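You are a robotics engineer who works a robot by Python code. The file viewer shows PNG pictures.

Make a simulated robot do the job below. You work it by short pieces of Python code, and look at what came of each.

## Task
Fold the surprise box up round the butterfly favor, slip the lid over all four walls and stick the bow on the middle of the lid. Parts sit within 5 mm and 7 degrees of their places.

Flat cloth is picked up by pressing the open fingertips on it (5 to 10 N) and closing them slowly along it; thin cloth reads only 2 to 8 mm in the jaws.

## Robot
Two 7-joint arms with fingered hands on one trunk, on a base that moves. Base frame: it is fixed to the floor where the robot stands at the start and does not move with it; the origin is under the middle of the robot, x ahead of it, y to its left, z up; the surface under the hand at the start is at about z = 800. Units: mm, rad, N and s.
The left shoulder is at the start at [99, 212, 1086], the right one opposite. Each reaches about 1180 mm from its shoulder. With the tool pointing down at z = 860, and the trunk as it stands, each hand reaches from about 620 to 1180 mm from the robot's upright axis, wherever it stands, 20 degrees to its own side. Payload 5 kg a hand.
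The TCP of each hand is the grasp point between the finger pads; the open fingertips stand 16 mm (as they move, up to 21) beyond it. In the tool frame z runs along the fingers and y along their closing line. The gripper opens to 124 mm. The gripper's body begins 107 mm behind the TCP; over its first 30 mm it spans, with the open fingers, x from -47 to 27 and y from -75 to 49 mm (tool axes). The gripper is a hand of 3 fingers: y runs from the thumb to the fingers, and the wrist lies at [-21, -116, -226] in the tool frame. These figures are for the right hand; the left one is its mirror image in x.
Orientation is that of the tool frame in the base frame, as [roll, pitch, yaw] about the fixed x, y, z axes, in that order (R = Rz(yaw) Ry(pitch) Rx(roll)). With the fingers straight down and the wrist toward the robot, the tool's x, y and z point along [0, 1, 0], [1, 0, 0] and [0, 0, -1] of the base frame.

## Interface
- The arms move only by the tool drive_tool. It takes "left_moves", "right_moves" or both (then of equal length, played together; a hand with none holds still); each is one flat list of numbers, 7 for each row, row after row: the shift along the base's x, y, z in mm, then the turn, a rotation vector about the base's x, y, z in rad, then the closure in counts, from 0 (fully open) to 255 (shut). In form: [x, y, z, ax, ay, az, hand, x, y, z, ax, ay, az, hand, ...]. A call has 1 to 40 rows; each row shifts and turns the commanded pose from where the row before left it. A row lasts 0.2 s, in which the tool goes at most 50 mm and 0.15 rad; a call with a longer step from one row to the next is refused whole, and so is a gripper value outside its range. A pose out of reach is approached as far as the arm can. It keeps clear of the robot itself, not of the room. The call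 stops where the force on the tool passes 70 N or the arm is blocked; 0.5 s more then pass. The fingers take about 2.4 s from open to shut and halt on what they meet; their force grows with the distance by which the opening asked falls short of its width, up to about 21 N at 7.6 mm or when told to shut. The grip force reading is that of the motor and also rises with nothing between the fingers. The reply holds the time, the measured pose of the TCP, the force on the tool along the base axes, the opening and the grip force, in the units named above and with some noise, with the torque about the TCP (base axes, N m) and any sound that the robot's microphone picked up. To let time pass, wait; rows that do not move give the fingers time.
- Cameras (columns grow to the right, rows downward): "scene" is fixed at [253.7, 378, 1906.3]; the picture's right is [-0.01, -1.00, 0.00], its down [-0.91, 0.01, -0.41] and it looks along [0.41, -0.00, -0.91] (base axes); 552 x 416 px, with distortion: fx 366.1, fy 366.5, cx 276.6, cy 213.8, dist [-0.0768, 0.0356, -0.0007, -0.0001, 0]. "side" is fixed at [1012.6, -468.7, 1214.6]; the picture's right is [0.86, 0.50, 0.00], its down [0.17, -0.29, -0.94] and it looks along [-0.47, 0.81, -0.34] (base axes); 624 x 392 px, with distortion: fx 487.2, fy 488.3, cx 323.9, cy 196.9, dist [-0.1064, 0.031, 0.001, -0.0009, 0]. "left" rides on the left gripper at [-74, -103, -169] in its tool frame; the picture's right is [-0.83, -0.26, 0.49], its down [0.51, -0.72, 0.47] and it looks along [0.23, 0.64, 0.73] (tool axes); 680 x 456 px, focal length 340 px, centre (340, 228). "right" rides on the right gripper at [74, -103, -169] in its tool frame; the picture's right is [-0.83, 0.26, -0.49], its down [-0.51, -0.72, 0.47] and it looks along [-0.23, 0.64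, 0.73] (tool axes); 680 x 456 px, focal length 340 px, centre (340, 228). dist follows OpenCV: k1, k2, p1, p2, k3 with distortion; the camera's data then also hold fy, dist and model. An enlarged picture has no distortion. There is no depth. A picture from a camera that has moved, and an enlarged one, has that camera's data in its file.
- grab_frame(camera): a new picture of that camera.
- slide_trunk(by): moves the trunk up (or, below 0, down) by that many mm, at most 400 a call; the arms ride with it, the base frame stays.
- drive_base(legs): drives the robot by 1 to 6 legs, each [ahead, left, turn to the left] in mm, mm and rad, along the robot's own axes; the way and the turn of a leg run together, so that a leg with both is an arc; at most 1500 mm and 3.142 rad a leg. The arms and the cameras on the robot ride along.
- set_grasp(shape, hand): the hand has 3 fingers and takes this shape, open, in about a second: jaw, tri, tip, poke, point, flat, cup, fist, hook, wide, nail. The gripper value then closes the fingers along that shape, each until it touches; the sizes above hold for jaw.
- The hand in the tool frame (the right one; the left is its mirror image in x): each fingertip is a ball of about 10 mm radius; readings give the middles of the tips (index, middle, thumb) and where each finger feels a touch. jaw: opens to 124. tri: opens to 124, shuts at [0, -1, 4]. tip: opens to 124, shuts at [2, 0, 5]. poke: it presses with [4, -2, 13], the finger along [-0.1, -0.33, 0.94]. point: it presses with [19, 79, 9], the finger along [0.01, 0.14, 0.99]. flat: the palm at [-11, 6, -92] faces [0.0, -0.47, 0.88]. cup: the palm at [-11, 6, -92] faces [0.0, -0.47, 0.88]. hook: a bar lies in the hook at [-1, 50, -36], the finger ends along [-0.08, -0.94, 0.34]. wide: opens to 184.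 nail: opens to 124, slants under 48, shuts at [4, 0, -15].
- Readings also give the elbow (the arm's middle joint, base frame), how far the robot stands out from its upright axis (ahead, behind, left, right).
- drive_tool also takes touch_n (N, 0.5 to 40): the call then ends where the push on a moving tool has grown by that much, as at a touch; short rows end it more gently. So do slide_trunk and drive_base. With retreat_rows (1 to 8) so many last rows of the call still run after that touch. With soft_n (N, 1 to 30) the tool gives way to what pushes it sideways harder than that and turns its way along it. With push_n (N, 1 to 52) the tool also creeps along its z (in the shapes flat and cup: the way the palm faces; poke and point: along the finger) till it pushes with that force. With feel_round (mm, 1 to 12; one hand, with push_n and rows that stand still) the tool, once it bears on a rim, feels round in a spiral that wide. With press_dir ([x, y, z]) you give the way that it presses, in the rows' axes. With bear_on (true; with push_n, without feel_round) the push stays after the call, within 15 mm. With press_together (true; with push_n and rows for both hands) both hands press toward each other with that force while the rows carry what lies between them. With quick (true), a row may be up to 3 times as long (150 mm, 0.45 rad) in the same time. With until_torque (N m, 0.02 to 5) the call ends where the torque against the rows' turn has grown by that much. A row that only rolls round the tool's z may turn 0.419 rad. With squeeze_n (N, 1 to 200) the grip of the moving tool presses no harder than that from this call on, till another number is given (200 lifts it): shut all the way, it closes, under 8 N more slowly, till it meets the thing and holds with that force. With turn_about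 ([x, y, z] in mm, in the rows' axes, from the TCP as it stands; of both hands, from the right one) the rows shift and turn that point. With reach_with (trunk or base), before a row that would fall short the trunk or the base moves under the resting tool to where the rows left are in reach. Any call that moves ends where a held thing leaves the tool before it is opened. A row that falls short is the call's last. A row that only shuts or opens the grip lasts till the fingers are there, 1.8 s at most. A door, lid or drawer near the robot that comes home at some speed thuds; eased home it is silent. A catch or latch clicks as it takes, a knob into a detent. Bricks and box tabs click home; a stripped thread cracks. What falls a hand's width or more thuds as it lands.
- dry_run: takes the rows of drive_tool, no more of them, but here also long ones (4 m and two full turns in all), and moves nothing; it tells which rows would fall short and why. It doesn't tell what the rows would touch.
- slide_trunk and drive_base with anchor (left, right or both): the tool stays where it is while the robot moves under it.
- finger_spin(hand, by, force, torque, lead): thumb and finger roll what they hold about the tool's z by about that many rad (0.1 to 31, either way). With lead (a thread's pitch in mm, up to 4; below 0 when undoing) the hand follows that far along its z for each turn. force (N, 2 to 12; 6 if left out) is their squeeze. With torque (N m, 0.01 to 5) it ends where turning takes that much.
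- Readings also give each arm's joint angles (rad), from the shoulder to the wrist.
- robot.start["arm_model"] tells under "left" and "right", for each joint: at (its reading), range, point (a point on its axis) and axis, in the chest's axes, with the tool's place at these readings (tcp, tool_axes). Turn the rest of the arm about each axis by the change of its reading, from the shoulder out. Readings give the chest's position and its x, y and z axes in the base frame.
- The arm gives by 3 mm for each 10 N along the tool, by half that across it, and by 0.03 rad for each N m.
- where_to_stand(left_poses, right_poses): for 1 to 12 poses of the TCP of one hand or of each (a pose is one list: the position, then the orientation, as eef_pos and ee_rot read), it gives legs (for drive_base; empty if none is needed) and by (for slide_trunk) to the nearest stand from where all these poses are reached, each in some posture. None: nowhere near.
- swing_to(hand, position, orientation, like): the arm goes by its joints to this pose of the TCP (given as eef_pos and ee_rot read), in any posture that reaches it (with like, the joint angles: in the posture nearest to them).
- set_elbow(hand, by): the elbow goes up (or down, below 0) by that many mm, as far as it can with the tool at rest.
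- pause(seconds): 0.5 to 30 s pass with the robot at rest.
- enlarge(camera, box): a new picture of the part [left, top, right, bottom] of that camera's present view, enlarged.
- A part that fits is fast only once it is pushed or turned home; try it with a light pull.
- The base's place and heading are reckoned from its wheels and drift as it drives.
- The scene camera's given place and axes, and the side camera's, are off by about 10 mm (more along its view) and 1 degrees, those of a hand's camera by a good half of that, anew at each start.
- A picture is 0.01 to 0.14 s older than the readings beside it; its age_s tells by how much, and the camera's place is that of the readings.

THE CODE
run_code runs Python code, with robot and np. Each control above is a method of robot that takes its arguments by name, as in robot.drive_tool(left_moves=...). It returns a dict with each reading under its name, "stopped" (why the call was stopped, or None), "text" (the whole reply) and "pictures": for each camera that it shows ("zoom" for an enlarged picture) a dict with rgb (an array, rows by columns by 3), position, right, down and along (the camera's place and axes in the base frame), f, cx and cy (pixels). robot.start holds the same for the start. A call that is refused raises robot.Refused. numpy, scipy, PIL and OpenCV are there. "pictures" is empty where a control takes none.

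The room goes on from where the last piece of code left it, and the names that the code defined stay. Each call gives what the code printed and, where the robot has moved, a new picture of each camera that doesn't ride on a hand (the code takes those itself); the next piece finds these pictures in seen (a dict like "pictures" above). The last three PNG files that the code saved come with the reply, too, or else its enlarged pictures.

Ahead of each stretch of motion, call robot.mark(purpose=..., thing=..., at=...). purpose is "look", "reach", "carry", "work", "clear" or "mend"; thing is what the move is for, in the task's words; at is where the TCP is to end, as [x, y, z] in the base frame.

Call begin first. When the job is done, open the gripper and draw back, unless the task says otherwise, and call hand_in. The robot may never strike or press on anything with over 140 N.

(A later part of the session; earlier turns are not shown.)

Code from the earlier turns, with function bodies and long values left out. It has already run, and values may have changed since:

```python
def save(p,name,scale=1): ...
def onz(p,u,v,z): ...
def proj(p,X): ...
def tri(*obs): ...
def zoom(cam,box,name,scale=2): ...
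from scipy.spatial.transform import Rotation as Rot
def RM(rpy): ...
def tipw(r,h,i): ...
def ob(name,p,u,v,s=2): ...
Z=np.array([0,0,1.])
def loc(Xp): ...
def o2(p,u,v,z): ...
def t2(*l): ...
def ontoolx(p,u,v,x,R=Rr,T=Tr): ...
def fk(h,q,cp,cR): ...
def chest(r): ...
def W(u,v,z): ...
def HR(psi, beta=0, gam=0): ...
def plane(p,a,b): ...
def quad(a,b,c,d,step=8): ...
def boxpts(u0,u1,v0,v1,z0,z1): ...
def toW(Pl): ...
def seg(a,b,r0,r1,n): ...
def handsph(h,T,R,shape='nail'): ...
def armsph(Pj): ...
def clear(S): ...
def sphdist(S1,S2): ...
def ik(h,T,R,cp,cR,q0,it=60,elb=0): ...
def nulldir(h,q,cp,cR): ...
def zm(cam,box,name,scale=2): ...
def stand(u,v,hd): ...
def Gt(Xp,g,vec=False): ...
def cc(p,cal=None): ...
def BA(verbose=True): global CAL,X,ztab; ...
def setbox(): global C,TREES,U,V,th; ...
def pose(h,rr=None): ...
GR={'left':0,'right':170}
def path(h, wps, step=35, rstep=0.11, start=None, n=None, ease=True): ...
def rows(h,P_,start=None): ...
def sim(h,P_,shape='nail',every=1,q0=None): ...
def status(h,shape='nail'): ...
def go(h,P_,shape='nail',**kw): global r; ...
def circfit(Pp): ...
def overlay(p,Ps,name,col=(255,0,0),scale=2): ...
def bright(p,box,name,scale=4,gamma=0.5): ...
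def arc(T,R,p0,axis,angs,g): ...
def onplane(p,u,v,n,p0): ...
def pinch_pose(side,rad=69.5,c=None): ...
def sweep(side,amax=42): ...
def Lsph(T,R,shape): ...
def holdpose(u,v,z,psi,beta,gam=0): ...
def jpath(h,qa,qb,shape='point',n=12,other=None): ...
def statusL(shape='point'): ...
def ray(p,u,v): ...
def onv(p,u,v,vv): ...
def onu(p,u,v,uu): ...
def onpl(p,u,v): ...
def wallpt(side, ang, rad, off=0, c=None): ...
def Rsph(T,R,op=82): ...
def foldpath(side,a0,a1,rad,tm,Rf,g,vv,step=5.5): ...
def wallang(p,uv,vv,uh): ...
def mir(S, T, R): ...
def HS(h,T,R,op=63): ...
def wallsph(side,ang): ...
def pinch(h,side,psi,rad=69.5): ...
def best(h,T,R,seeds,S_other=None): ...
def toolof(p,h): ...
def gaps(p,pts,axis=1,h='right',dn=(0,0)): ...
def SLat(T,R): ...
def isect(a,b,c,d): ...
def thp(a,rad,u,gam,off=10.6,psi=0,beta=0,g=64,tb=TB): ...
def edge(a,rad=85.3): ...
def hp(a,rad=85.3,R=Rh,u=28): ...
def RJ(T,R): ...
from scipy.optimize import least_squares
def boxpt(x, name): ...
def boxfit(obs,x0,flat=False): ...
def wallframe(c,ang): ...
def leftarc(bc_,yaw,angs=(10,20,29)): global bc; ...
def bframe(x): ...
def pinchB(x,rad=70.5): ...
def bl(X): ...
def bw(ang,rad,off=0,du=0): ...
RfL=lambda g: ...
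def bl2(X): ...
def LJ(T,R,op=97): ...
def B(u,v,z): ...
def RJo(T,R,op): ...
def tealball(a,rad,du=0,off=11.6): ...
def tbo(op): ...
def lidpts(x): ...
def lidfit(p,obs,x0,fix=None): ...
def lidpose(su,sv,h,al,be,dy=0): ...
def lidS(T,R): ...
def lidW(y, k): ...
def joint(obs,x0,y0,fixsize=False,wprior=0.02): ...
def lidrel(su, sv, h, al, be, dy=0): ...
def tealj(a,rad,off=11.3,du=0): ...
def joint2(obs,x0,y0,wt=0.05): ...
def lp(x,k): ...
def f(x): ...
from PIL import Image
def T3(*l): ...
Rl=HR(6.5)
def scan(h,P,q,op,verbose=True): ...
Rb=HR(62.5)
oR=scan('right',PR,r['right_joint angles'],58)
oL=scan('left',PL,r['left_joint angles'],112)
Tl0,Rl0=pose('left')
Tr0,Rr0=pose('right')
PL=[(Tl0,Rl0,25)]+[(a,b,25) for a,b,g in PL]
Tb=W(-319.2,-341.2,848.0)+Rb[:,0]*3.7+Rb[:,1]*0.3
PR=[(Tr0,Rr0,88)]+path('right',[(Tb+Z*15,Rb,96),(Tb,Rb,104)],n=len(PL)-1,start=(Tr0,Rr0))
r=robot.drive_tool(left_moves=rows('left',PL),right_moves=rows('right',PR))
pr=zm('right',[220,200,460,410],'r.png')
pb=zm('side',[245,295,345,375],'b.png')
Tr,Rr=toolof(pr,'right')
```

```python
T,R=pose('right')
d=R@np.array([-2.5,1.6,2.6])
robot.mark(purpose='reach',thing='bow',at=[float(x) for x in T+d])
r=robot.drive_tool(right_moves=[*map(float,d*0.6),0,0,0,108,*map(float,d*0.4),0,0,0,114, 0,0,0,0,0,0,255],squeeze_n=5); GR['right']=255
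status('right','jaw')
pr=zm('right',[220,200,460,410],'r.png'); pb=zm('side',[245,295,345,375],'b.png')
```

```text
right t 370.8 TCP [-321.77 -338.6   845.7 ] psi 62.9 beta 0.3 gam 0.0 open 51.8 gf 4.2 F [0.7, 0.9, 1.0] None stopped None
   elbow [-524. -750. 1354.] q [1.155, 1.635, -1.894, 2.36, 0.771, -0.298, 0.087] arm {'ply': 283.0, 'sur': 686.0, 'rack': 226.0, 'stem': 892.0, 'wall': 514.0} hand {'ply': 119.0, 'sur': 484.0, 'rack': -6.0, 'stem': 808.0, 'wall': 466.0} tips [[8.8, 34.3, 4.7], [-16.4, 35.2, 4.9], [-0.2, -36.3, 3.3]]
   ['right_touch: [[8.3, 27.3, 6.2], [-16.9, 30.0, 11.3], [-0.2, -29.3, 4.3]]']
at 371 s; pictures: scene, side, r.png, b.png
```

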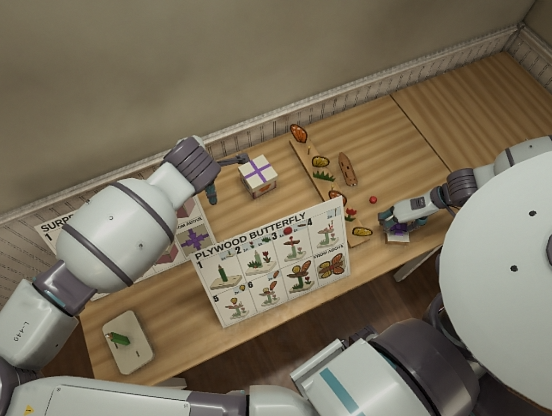

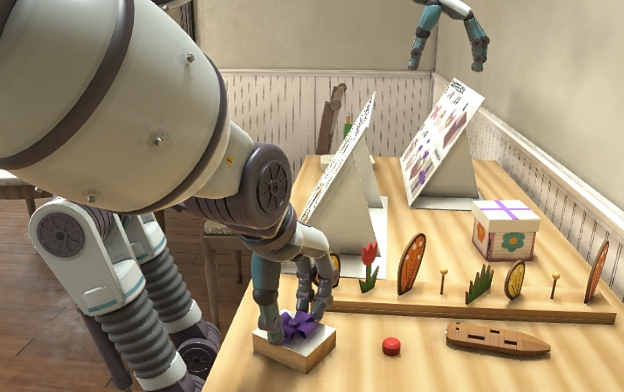

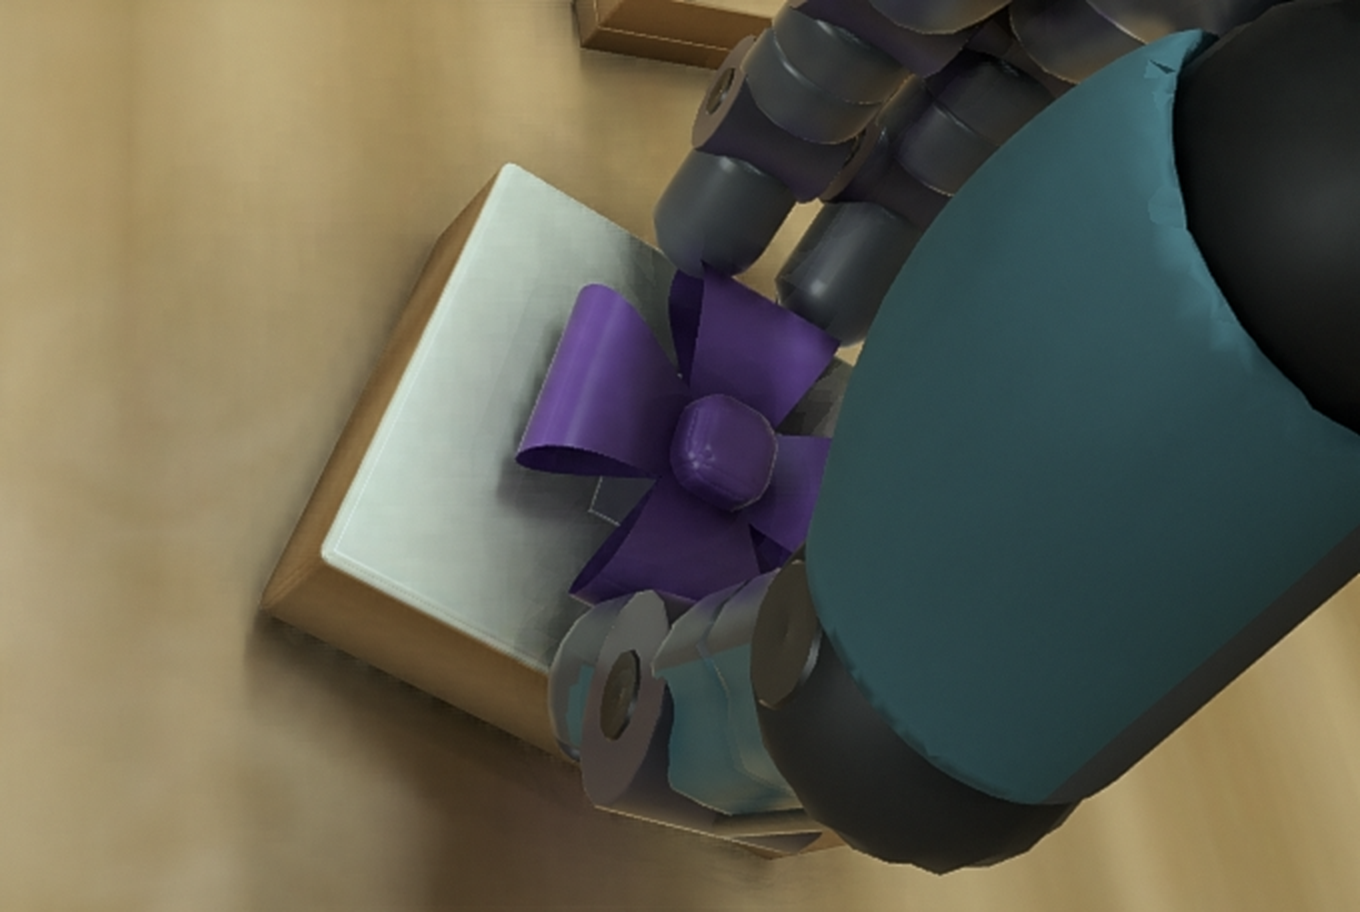

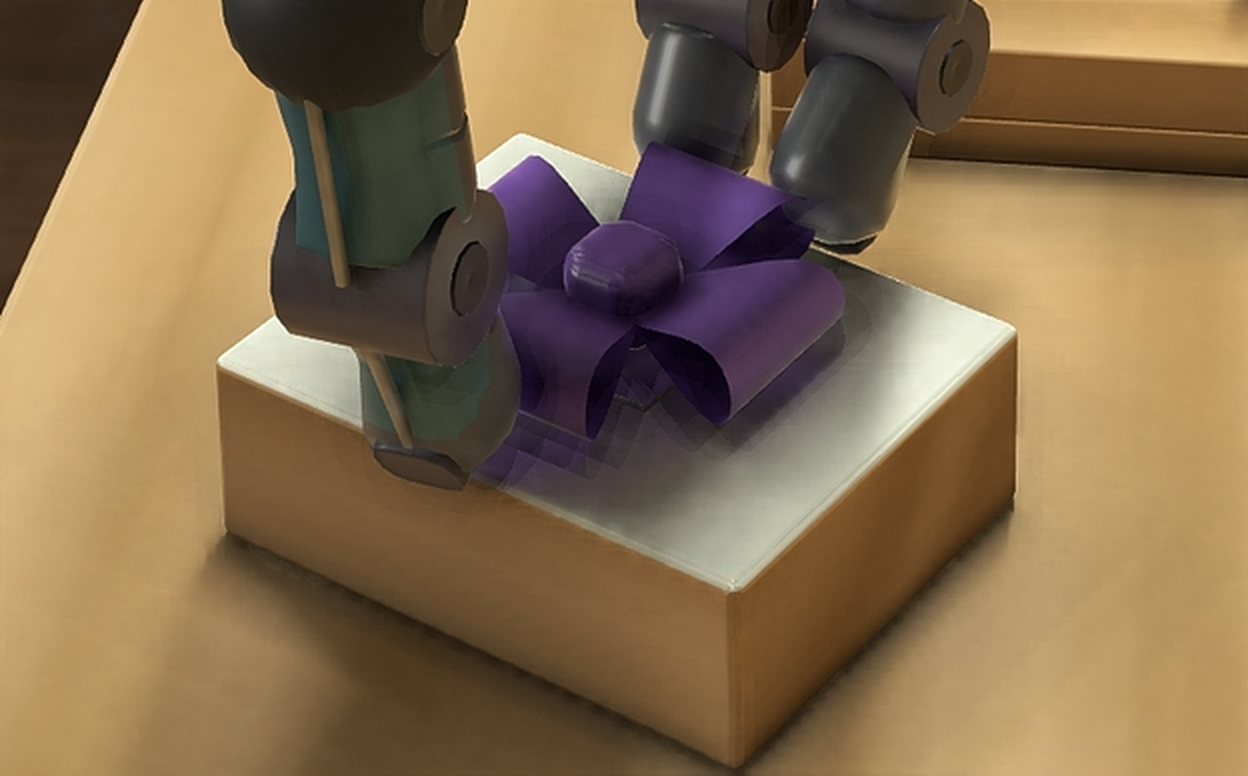

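```python
T,R=pose('right')
robot.mark(purpose='carry',thing='bow',at=[float(x) for x in W(37,-3,904)])
r=robot.drive_tool(right_moves=sum([[0,0,dz,0,0,0,255] for dz in (1.5,3,5,8,9)],[]))
status('right','jaw')
pr=zm('right',[220,200,460,410],'r.png'); pb=zm('side',[245,280,345,360],'b.png')
```

```text
right t 372.4 TCP [-321.05 -339.69  872.6 ] psi 62.9 beta 0.3 gam 0.0 open 51.1 gf 5.0 F [0.1, 0.4, 0.5] None stopped None
   elbow [-539. -752. 1366.] q [1.148, 1.682, -1.836, 2.405, 0.888, -0.332, -0.009] arm {'ply': 287.0, 'sur': 693.0, 'rack': 245.0, 'stem': 892.0, 'wall': 515.0} hand {'ply': 116.0, 'sur': 489.0, 'rack': -3.0, 'stem': 809.0, 'wall': 466.0} tips [[8.8, 34.3, 4.7], [-16.4, 35.2, 4.9], [-0.2, -36.3, 3.3]]
   ['right_touch: [[8.8, 26.6, 7.0], [-16.4, 26.8, 5.3], [-1.1, -28.9, 5.2]]']
at 372 s; pictures: scene, side, r.png, b.png
```

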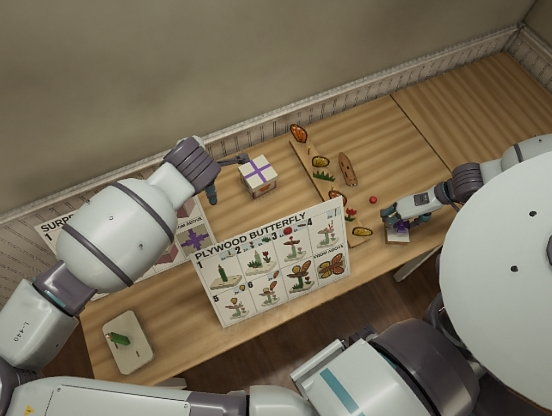

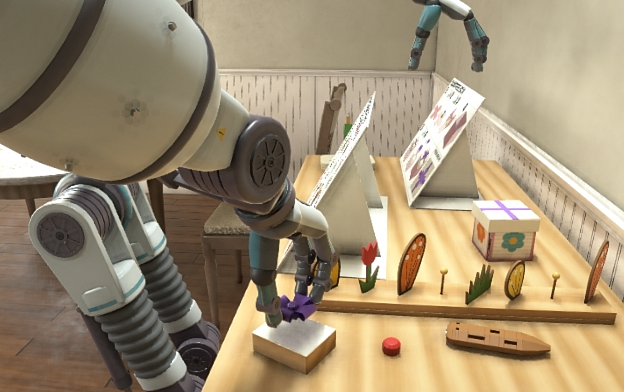

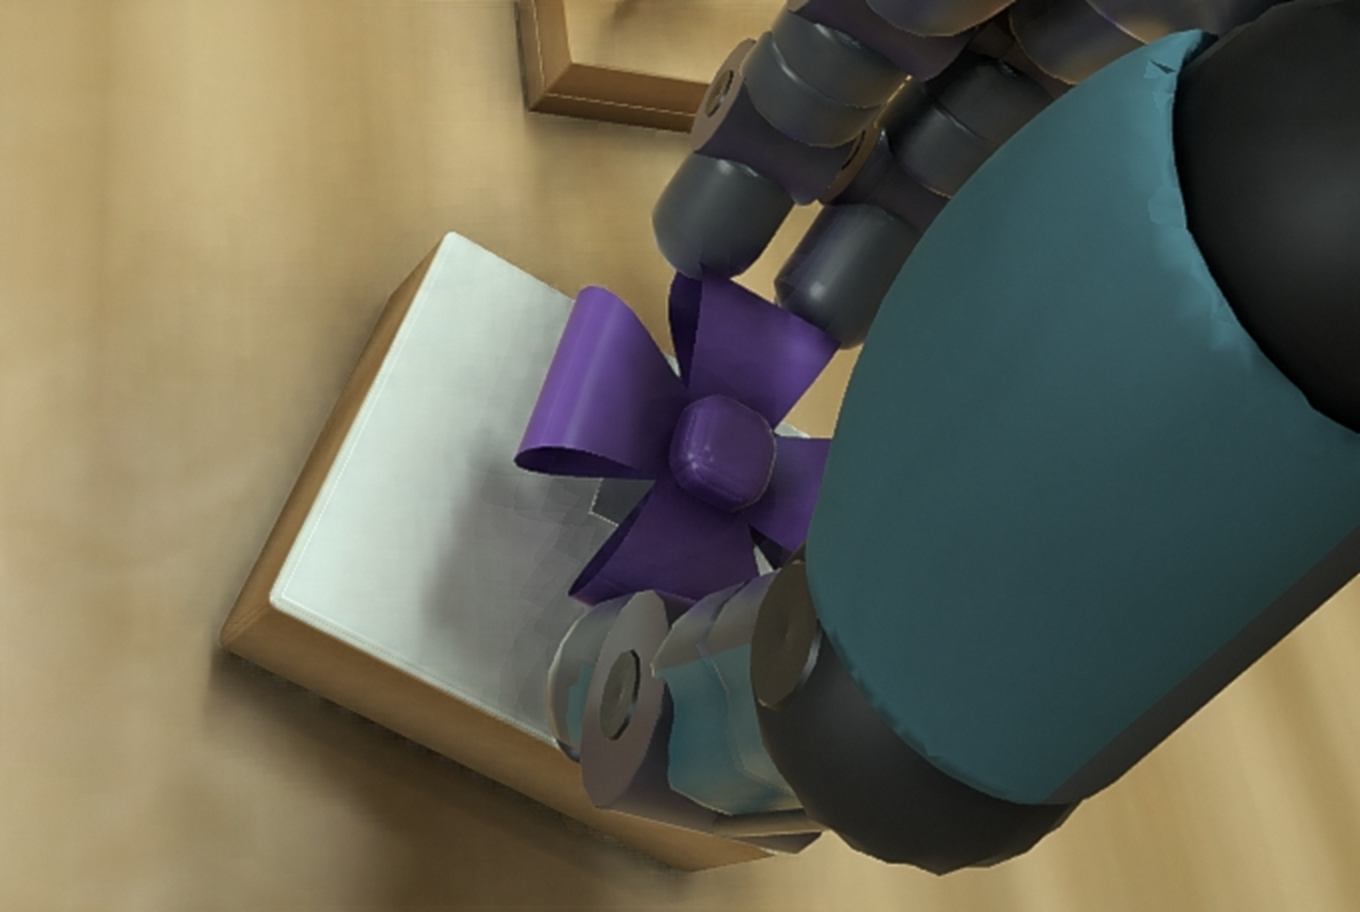

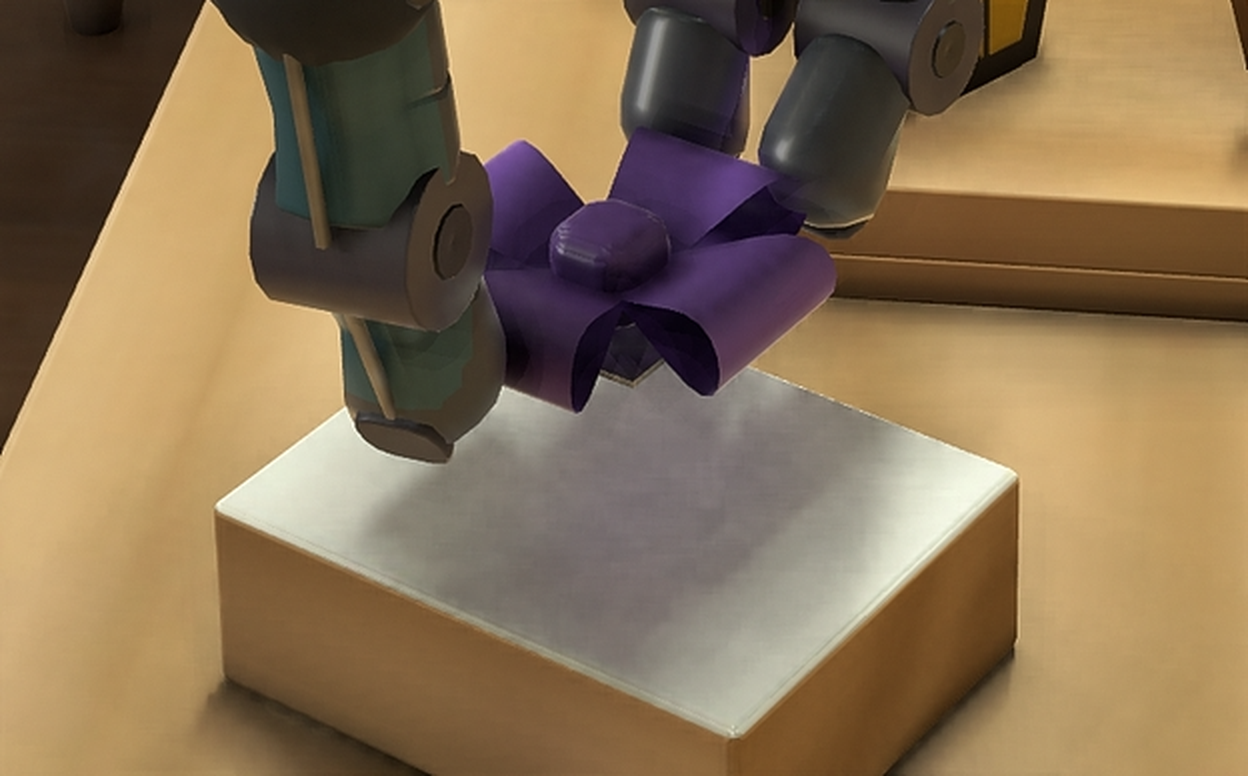

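```python
BC=np.array([-4.0,-0.8,0])
Rf=HR(6.8); Tf=W(37,-7,903)-Rf@BC
P=path('right',[(W(-290,-342,935),HR(57),255),(W(-140,-290,1005),HR(32),255),(W(15,-170,995),HR(12),255),(Tf+Z*50+W(0,-25,0)-W(0,0,0),Rf,255),(Tf+Z*15,Rf,255)],step=38)
print(len(P),max(np.linalg.norm(a[0]-b[0]) for a,b in zip(P,P[1:])))
cp,cR=chest(r); o=scan('right',P,r['right_joint angles'],52,verbose=False)
print(max(x[0][3] for x in o), min(min(clear(x[1]).values()) for x in o))
dr=robot.dry_run(right_moves=rows('right',P))['text']; print(dr)
if 'every row' in dr:
    robot.mark(purpose='carry',thing='bow',at=[float(x) for x in Tf])
    go('right',P,'jaw')
    pr=zm('right',[190,170,500,456],'r.png'); ps=zm('side',[462,172,552,259],'s.png'); pl=robot.grab_frame(camera='left')['pictures']['left']; pl['cam']='left'
    Image.fromarray(pl['rgb']).resize((1360,912),Image.LANCZOS).save('l.png')
```

```text
20 42.311068657363236
2.473483699674245 36.0
every row is in reach
right fingertips at the last pose, as now bent (base frame): [[916.0, 467.0, 913.0], [929.0, 447.0, 913.0], [859.0, 423.0, 915.0]]
right t 377.0 TCP [ 37.4   -2.64 917.9 ] psi 6.6 beta -0.0 gam -0.4 open 50.9 gf 4.8 F [0.0, -0.5, 1.1] None stopped None
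   elbow [-180. -462. 1210.] q [1.386, 0.625, -1.571, 1.843, 0.571, -1.295, 1.422] arm {'ply': 94.0, 'sur': 224.0, 'rack': 172.0, 'stem': 599.0, 'wall': 232.0} hand {'ply': 111.0, 'sur': 153.0, 'rack': 158.0, 'stem': 525.0, 'wall': 71.0} tips [[8.8, 34.3, 4.7], [-15.6, 33.4, 5.2], [0.1, -38.3, 2.7]]
   ['right_touch: [[7.2, 25.8, 7.1], [-15.7, 26.1, 6.7], [-0.1, -29.6, 4.2]]']
at 377 s; pictures: scene, side, r.png, s.png, l.png
```

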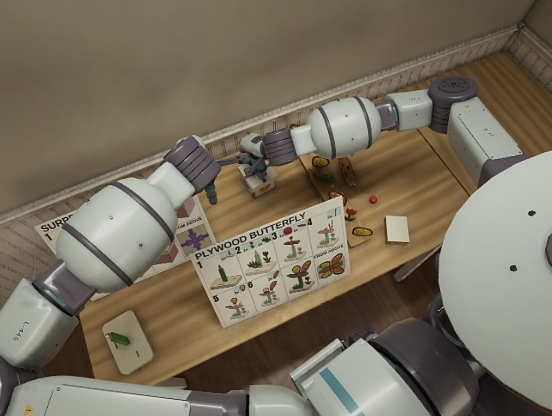

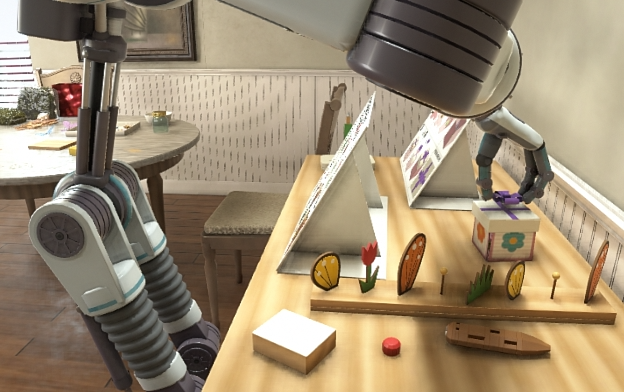

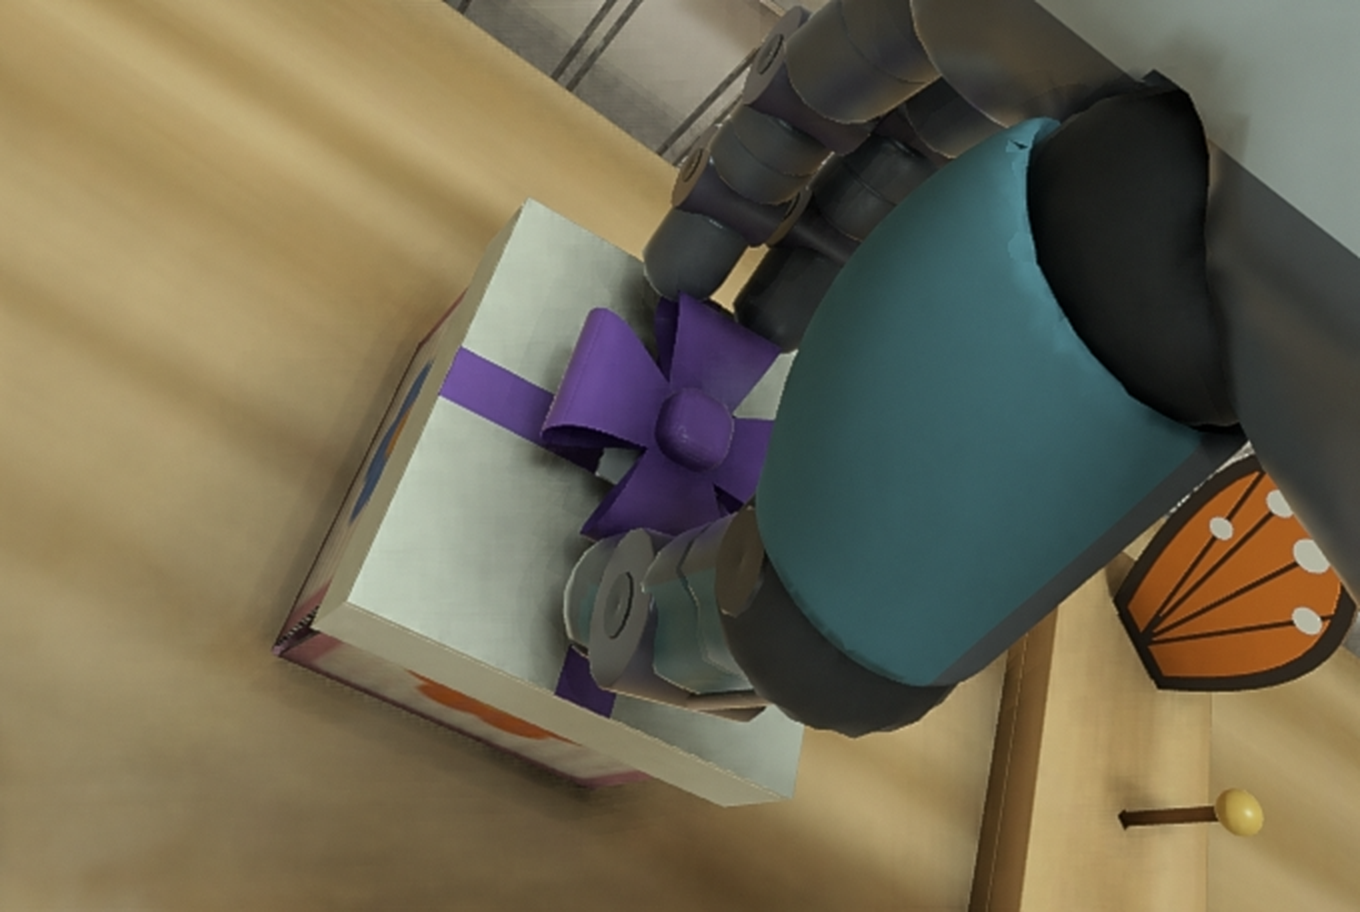

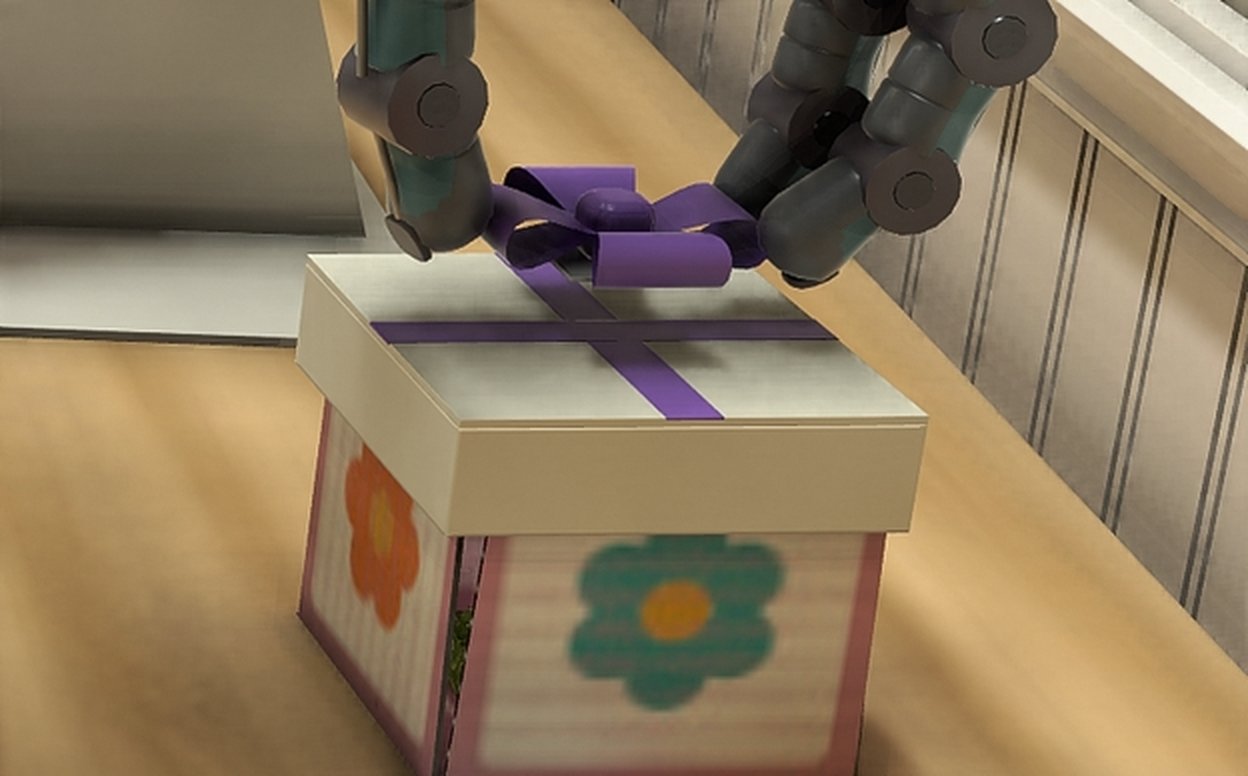

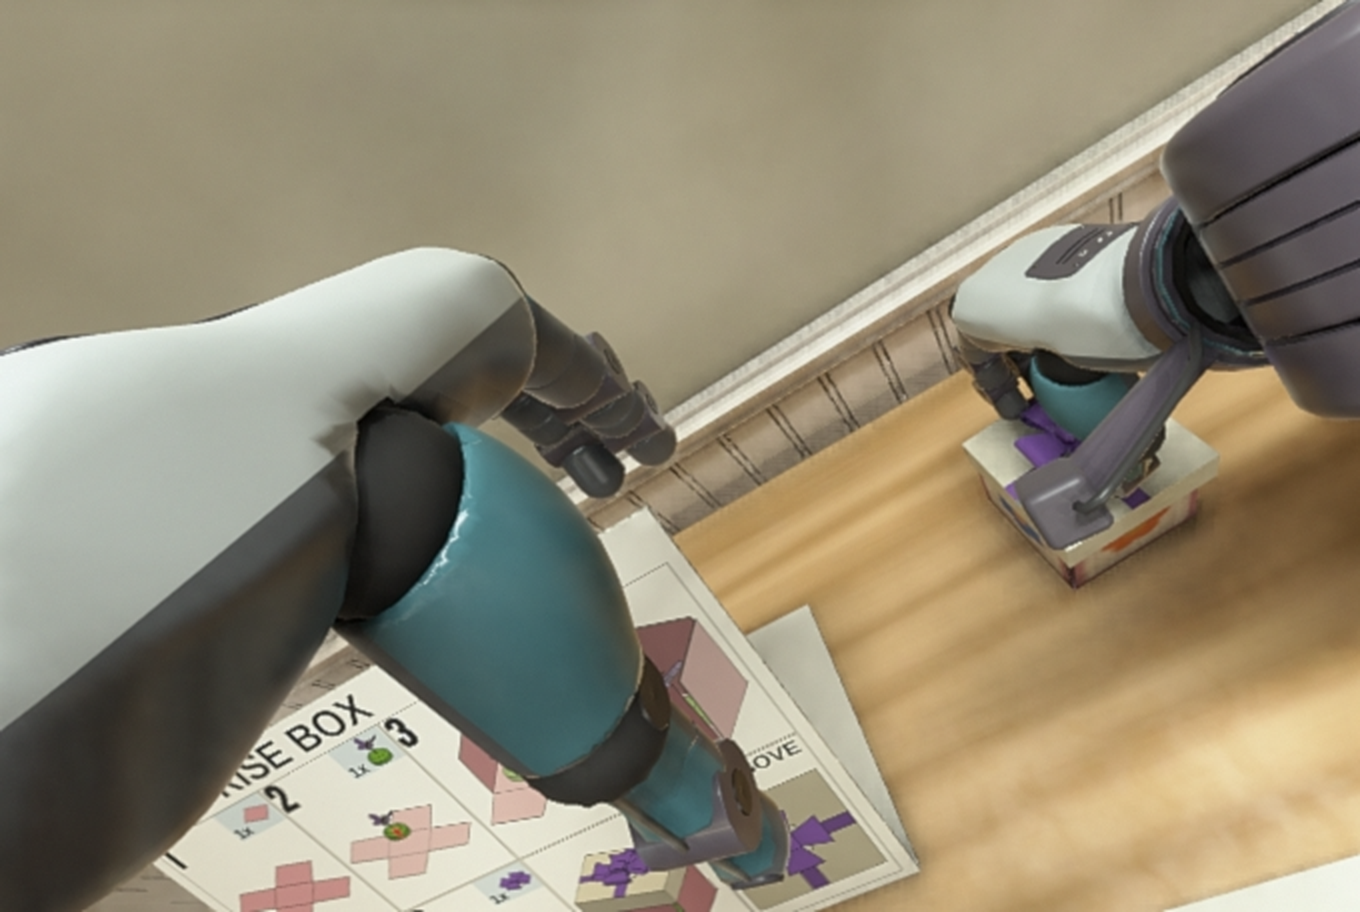

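```python
def lidpose(p,obs,x0=(37,-7,886.5,6.5),fixv=None):
    c=cc(p)
    def f(x):
        e=[]
        for k,uv in obs.items(): e+=list(proj(c,lp(np.r_[x,0,0],k))-np.array(uv)/2)
        if fixv is not None: e.append((x[1]-fixv)*5)
        return e
    s=least_squares(f,x0); print(p['cam'],s.x,np.abs(s.fun).max().round(2)); return s.x
xr=lidpose(pr,{(-1,1,1):(346,602),(1,1,1):(528,199),(-1,-1,1):(793,797),(-1,1,0):(311,628),(-1,-1,0):(727,806),(0,1,1):(450,371),(-1,0,1):(582,705)})
xs=lidpose(ps,{(-1,1,1):(308,255),(-1,-1,1):(459,423),(1,-1,1):(929,417),(-1,-1,0):(449,537),(1,-1,0):(910,531),(-1,1,0):(296,361)},fixv=-7)
def rayrel(p,u,v,x):
    c=cc(p); a=loc(onz(c,u/2,v/2,950.)); b=loc(onz(c,u/2,v/2,850.)); Rl=Rot.from_euler('z',-np.radians(x[3])).as_matrix()
    a=Rl@(a-x[:3]); b=Rl@(b-x[:3]); return a,(b-a)/np.linalg.norm(b-a)
def trirel(*l):
    A=np.zeros((3,3)); B=np.zeros(3); rr=[rayrel(*t) for t in l]
    for a,d in rr: M=np.eye(3)-np.outer(d,d); A+=M; B+=M@a
    X=np.linalg.solve(A,B); return X,[round(np.linalg.norm((np.eye(3)-np.outer(d,d))@(X-a)),2) for a,d in rr]
print('knot',trirel((pr,695,429,xr),(ps,614,211,xs)))
print('loop corners',trirel((pr,599,308,xr),(ps,635,168,xs)),trirel((pr,556,427,xr),(ps,519,168,xs)))
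# yaw of the bow's near loop edge vs lid, in the hand camera
for z in (26,):
    def at(p,u,v,x,z): a,d=rayrel(p,u,v,x); return a+d*(z-a[2])/d[2]
    a=at(pr,590,311,xr,z); b=at(pr,543,432,xr,z); print(a,b,np.degrees(np.arctan2(*(a-b)[[1,0]])))
    a=at(ps,597,232,xs,z); b=at(ps,713,232,xs,z); print(a,b,np.degrees(np.arctan2(*(b-a)[[1,0]])))
```

```text
right [ 34.69  -8.35 888.48   6.74] 1.63
side [ 36.33  -7.01 886.44   6.7 ] 1.55
knot (array([-0.09,  3.83, 26.09]), [np.float64(0.34), np.float64(0.34)])
loop corners (array([14.59, 30.48, 26.21]), [np.float64(0.91), np.float64(0.91)]) (array([-11.88,  30.41,  26.26]), [np.float64(1.53), np.float64(1.53)])
[12.03 32.26 26.  ] [-15.47  32.83  26.  ] -1.2012175628026223
[-8.25 -8.48 26.  ] [16.31 -9.03 26.  ] -1.273358758749001
at 377 s; pictures: none, as the robot has not moved
```

```python
T,R=pose('right')
Rf=HR(7.6); dT=Rot.from_euler('z',np.radians(6.7)).apply([-0.3,-3.7,0]); Tn=T+W(dT[0],dT[1],0)-W(0,0,0)-Z*10.5
robot.mark(purpose='carry',thing='bow',at=[float(x) for x in Tn-Z*4])
go('right',path('right',[(Tn,Rf,255)],n=4),'jaw')
pr=zm('right',[190,170,500,456],'r.png'); ps=zm('side',[462,172,552,259],'s.png')
```

```text
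right t 378.4 TCP [ 36.09  -5.78 907.6 ] psi 7.7 beta 0.1 gam 0.1 open 50.9 gf 5.4 F [0.2, 0.0, 0.2] None stopped None
   elbow [-184. -465. 1207.] q [1.377, 0.63, -1.576, 1.836, 0.567, -1.274, 1.403] arm {'ply': 91.0, 'sur': 225.0, 'rack': 165.0, 'stem': 601.0, 'wall': 232.0} hand {'ply': 107.0, 'sur': 154.0, 'rack': 154.0, 'stem': 526.0, 'wall': 72.0} tips [[8.8, 34.3, 4.7], [-15.6, 33.4, 5.2], [0.1, -38.3, 2.7]]
   ['right_touch: [[8.3, 25.7, 7.0], [-14.9, 26.2, 5.3], [0.9, -29.9, 5.2]]']
at 378 s; pictures: scene, side, r.png, s.png
```

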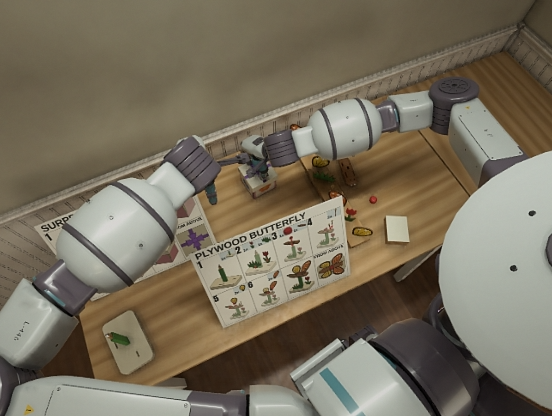

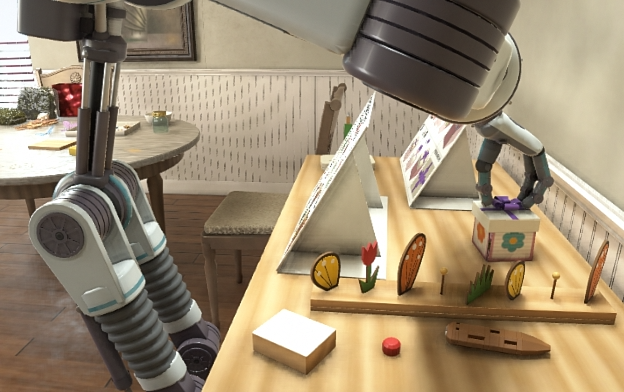

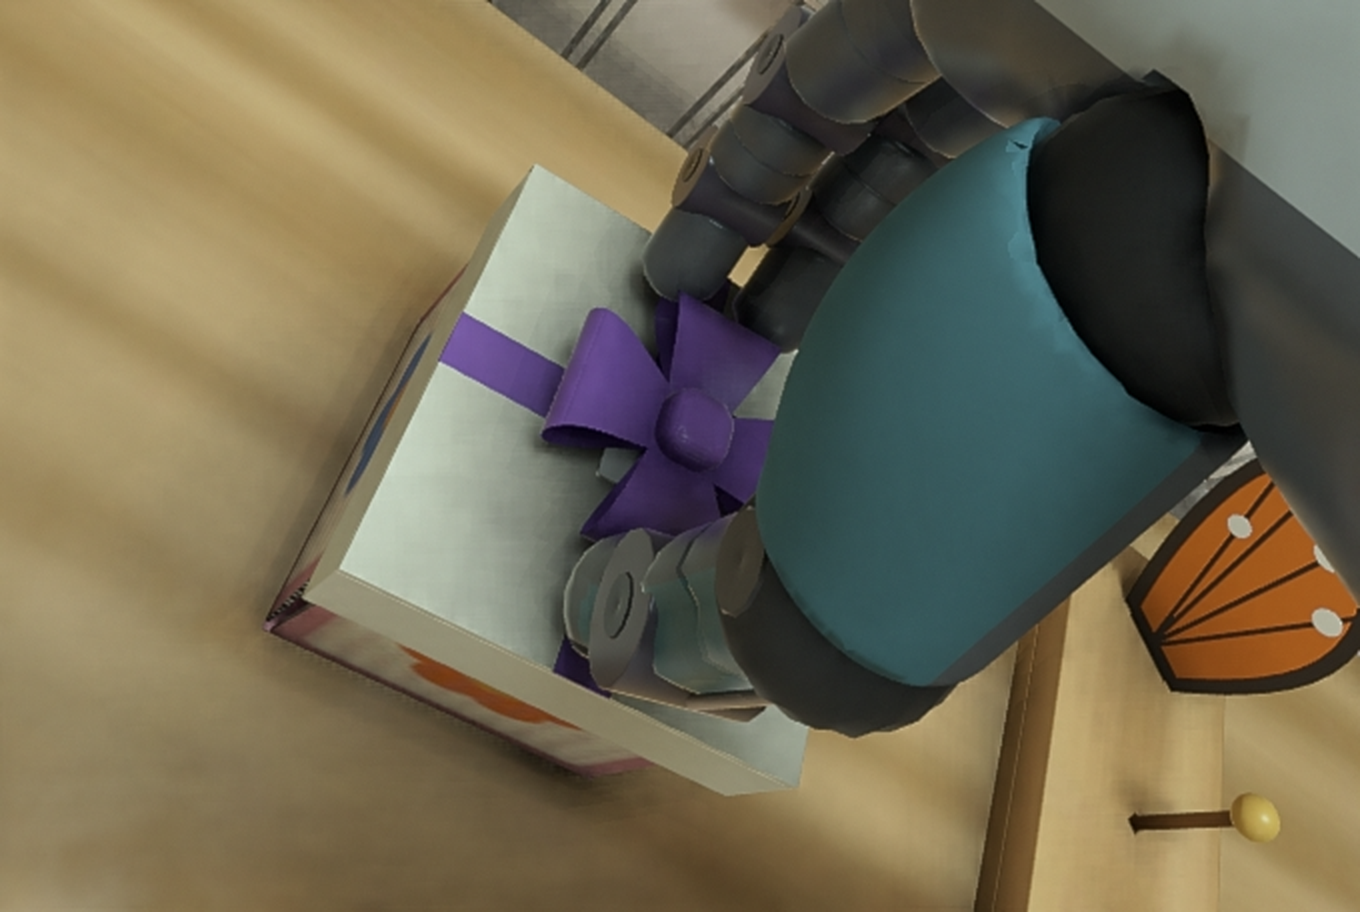

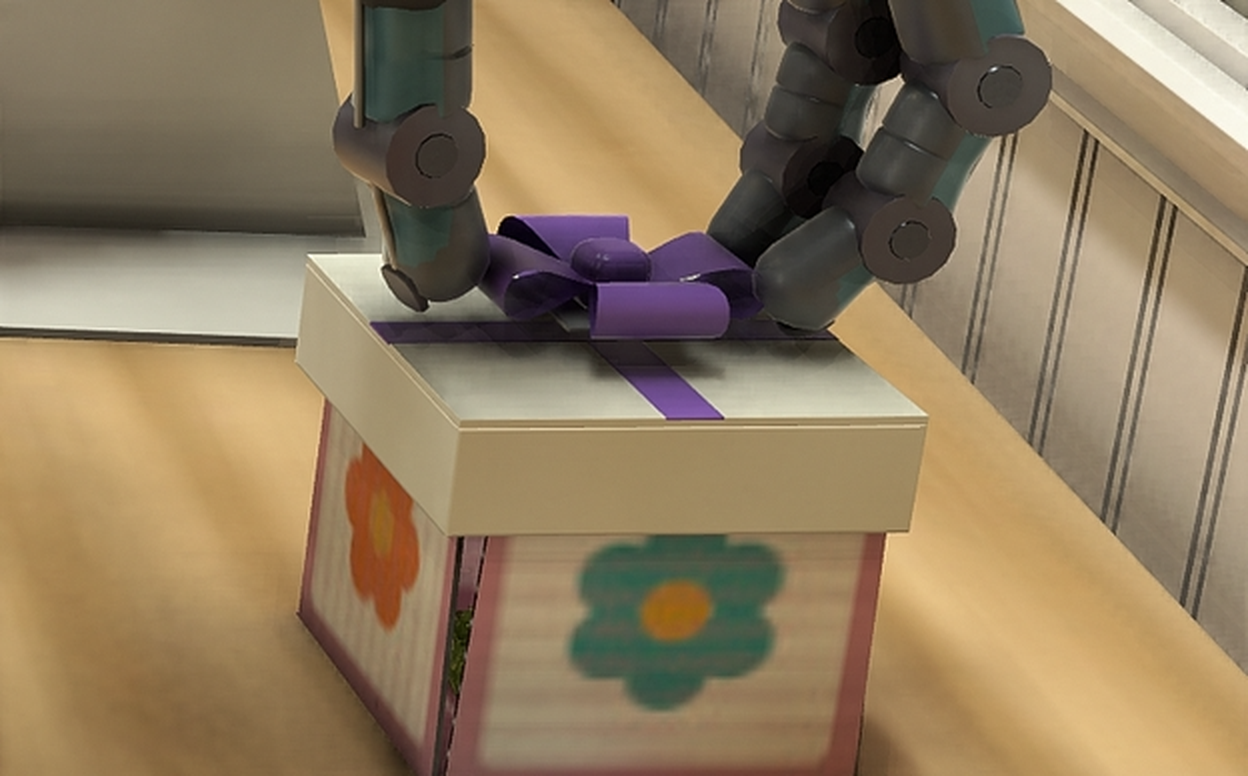

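```python
xr=lidpose(pr,{(-1,1,1):(340,570),(1,1,1):(535,164),(-1,-1,1):(799,786),(-1,1,0):(304,598),(-1,-1,0):(729,795),(0,1,1):(451,336)})
print('knot',trirel((pr,695,429,xr),(ps,610,260,xs)))
# fingertip bottoms in the side picture
T,R=pose('right')
print('nail mid',at(ps,803,336,xs,2),at(ps,803,336,xs,4),'thumb',at(ps,420,311,xs,4))
a=at(pr,590,311,xr,16); b=at(pr,543,432,xr,16); print(a,b,np.degrees(np.arctan2(*(a-b)[[1,0]])))
a=at(ps,594,283,xs,18); b=at(ps,709,282,xs,18); print(a,b,np.degrees(np.arctan2(*(b-a)[[1,0]])))
print('pad corner', at(pr,596,476,xr,4))
```

```text
right [ 36.3  -10.03 888.24   6.75] 1.1
knot (array([-1.07, -0.06, 16.44]), [np.float64(0.2), np.float64(0.2)])
nail mid [39.45 -8.35  2.  ] [ 36.92 -13.44   4.  ] thumb [-39.31   3.13   4.  ]
[10.75 28.44 16.  ] [-16.64  28.48  16.  ] -0.10215841364420115
[-11.45 -17.71  18.  ] [ 12.99 -17.66  18.  ] 0.10580022749870702
pad corner [-13.72  11.92   4.  ]
at 378 s; pictures: none, as the robot has not moved
```

```python
T,R=pose('right'); du=(W(0.9,0.1,0)-W(0,0,0))
robot.mark(purpose='carry',thing='bow',at=[float(x) for x in T+du-Z*4.6])
r=robot.drive_tool(right_moves=[float(du[0]),float(du[1]),-2,0,0,0,255]+[0,0,-1.3,0,0,0,255]*4,touch_n=2)
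status('right','jaw')
robot.mark(purpose='work',thing='bow',at=[float(x) for x in pose('right')[0]])
r=robot.drive_tool(right_moves=[0,0,0,0,0,0,255]*9,push_n=6,press_dir=[0,0,-1])
status('right','jaw')
pr=zm('right',[190,170,500,456],'r.png'); ps=zm('side',[462,172,552,259],'s.png')
```

```text
right t 379.8 TCP [ 37.38  -6.58 903.8 ] psi 7.7 beta 0.1 gam -0.1 open 50.9 gf 5.1 F [1.1, 0.3, 0.3] None stopped stopped in row 4 (right hand): the force on the tool changed by as much as was asked; the commanded pose now lies on the row's line, as far along as the tool got
   elbow [-185. -465. 1205.] q [1.372, 0.63, -1.576, 1.831, 0.56, -1.269, 1.403] arm {'ply': 90.0, 'sur': 224.0, 'rack': 161.0, 'stem': 602.0, 'wall': 231.0} hand {'ply': 107.0, 'sur': 154.0, 'rack': 152.0, 'stem': 527.0, 'wall': 71.0} tips [[8.8, 34.3, 4.7], [-15.6, 33.4, 5.2], [0.1, -38.3, 2.7]]
   ['right_touch: [[9.1, 28.7, 7.8], [-16.2, 26.4, 5.9], [0.0, -28.8, 5.4]]', "stopped in row 4 (right hand): the force on the tool changed by as much as was asked; the commanded pose now lies on the row's line, as far along as the tool got"]
right t 381.7 TCP [ 38.05  -5.35 903.9 ] psi 7.7 beta -0.1 gam -0.2 open 51.0 gf 4.5 F [0.3, -1.1, 6.1] [0.01, -0.17, 5.34] stopped None
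   elbow [-186. -466. 1204.] q [1.368, 0.63, -1.574, 1.829, 0.555, -1.265, 1.405] arm {'ply': 88.0, 'sur': 225.0, 'rack': 160.0, 'stem': 602.0, 'wall': 232.0} hand {'ply': 106.0, 'sur': 153.0, 'rack': 154.0, 'stem': 526.0, 'wall': 70.0} tips [[8.8, 34.3, 4.7], [-15.6, 33.4, 5.2], [0.1, -38.3, 2.7]]
   ['right_touch: [[11.3, 32.0, 13.1], [-15.8, 25.8, 6.0], [0.0, -31.5, 7.6]]']
at 382 s; pictures: scene, side, r.png, s.png
```

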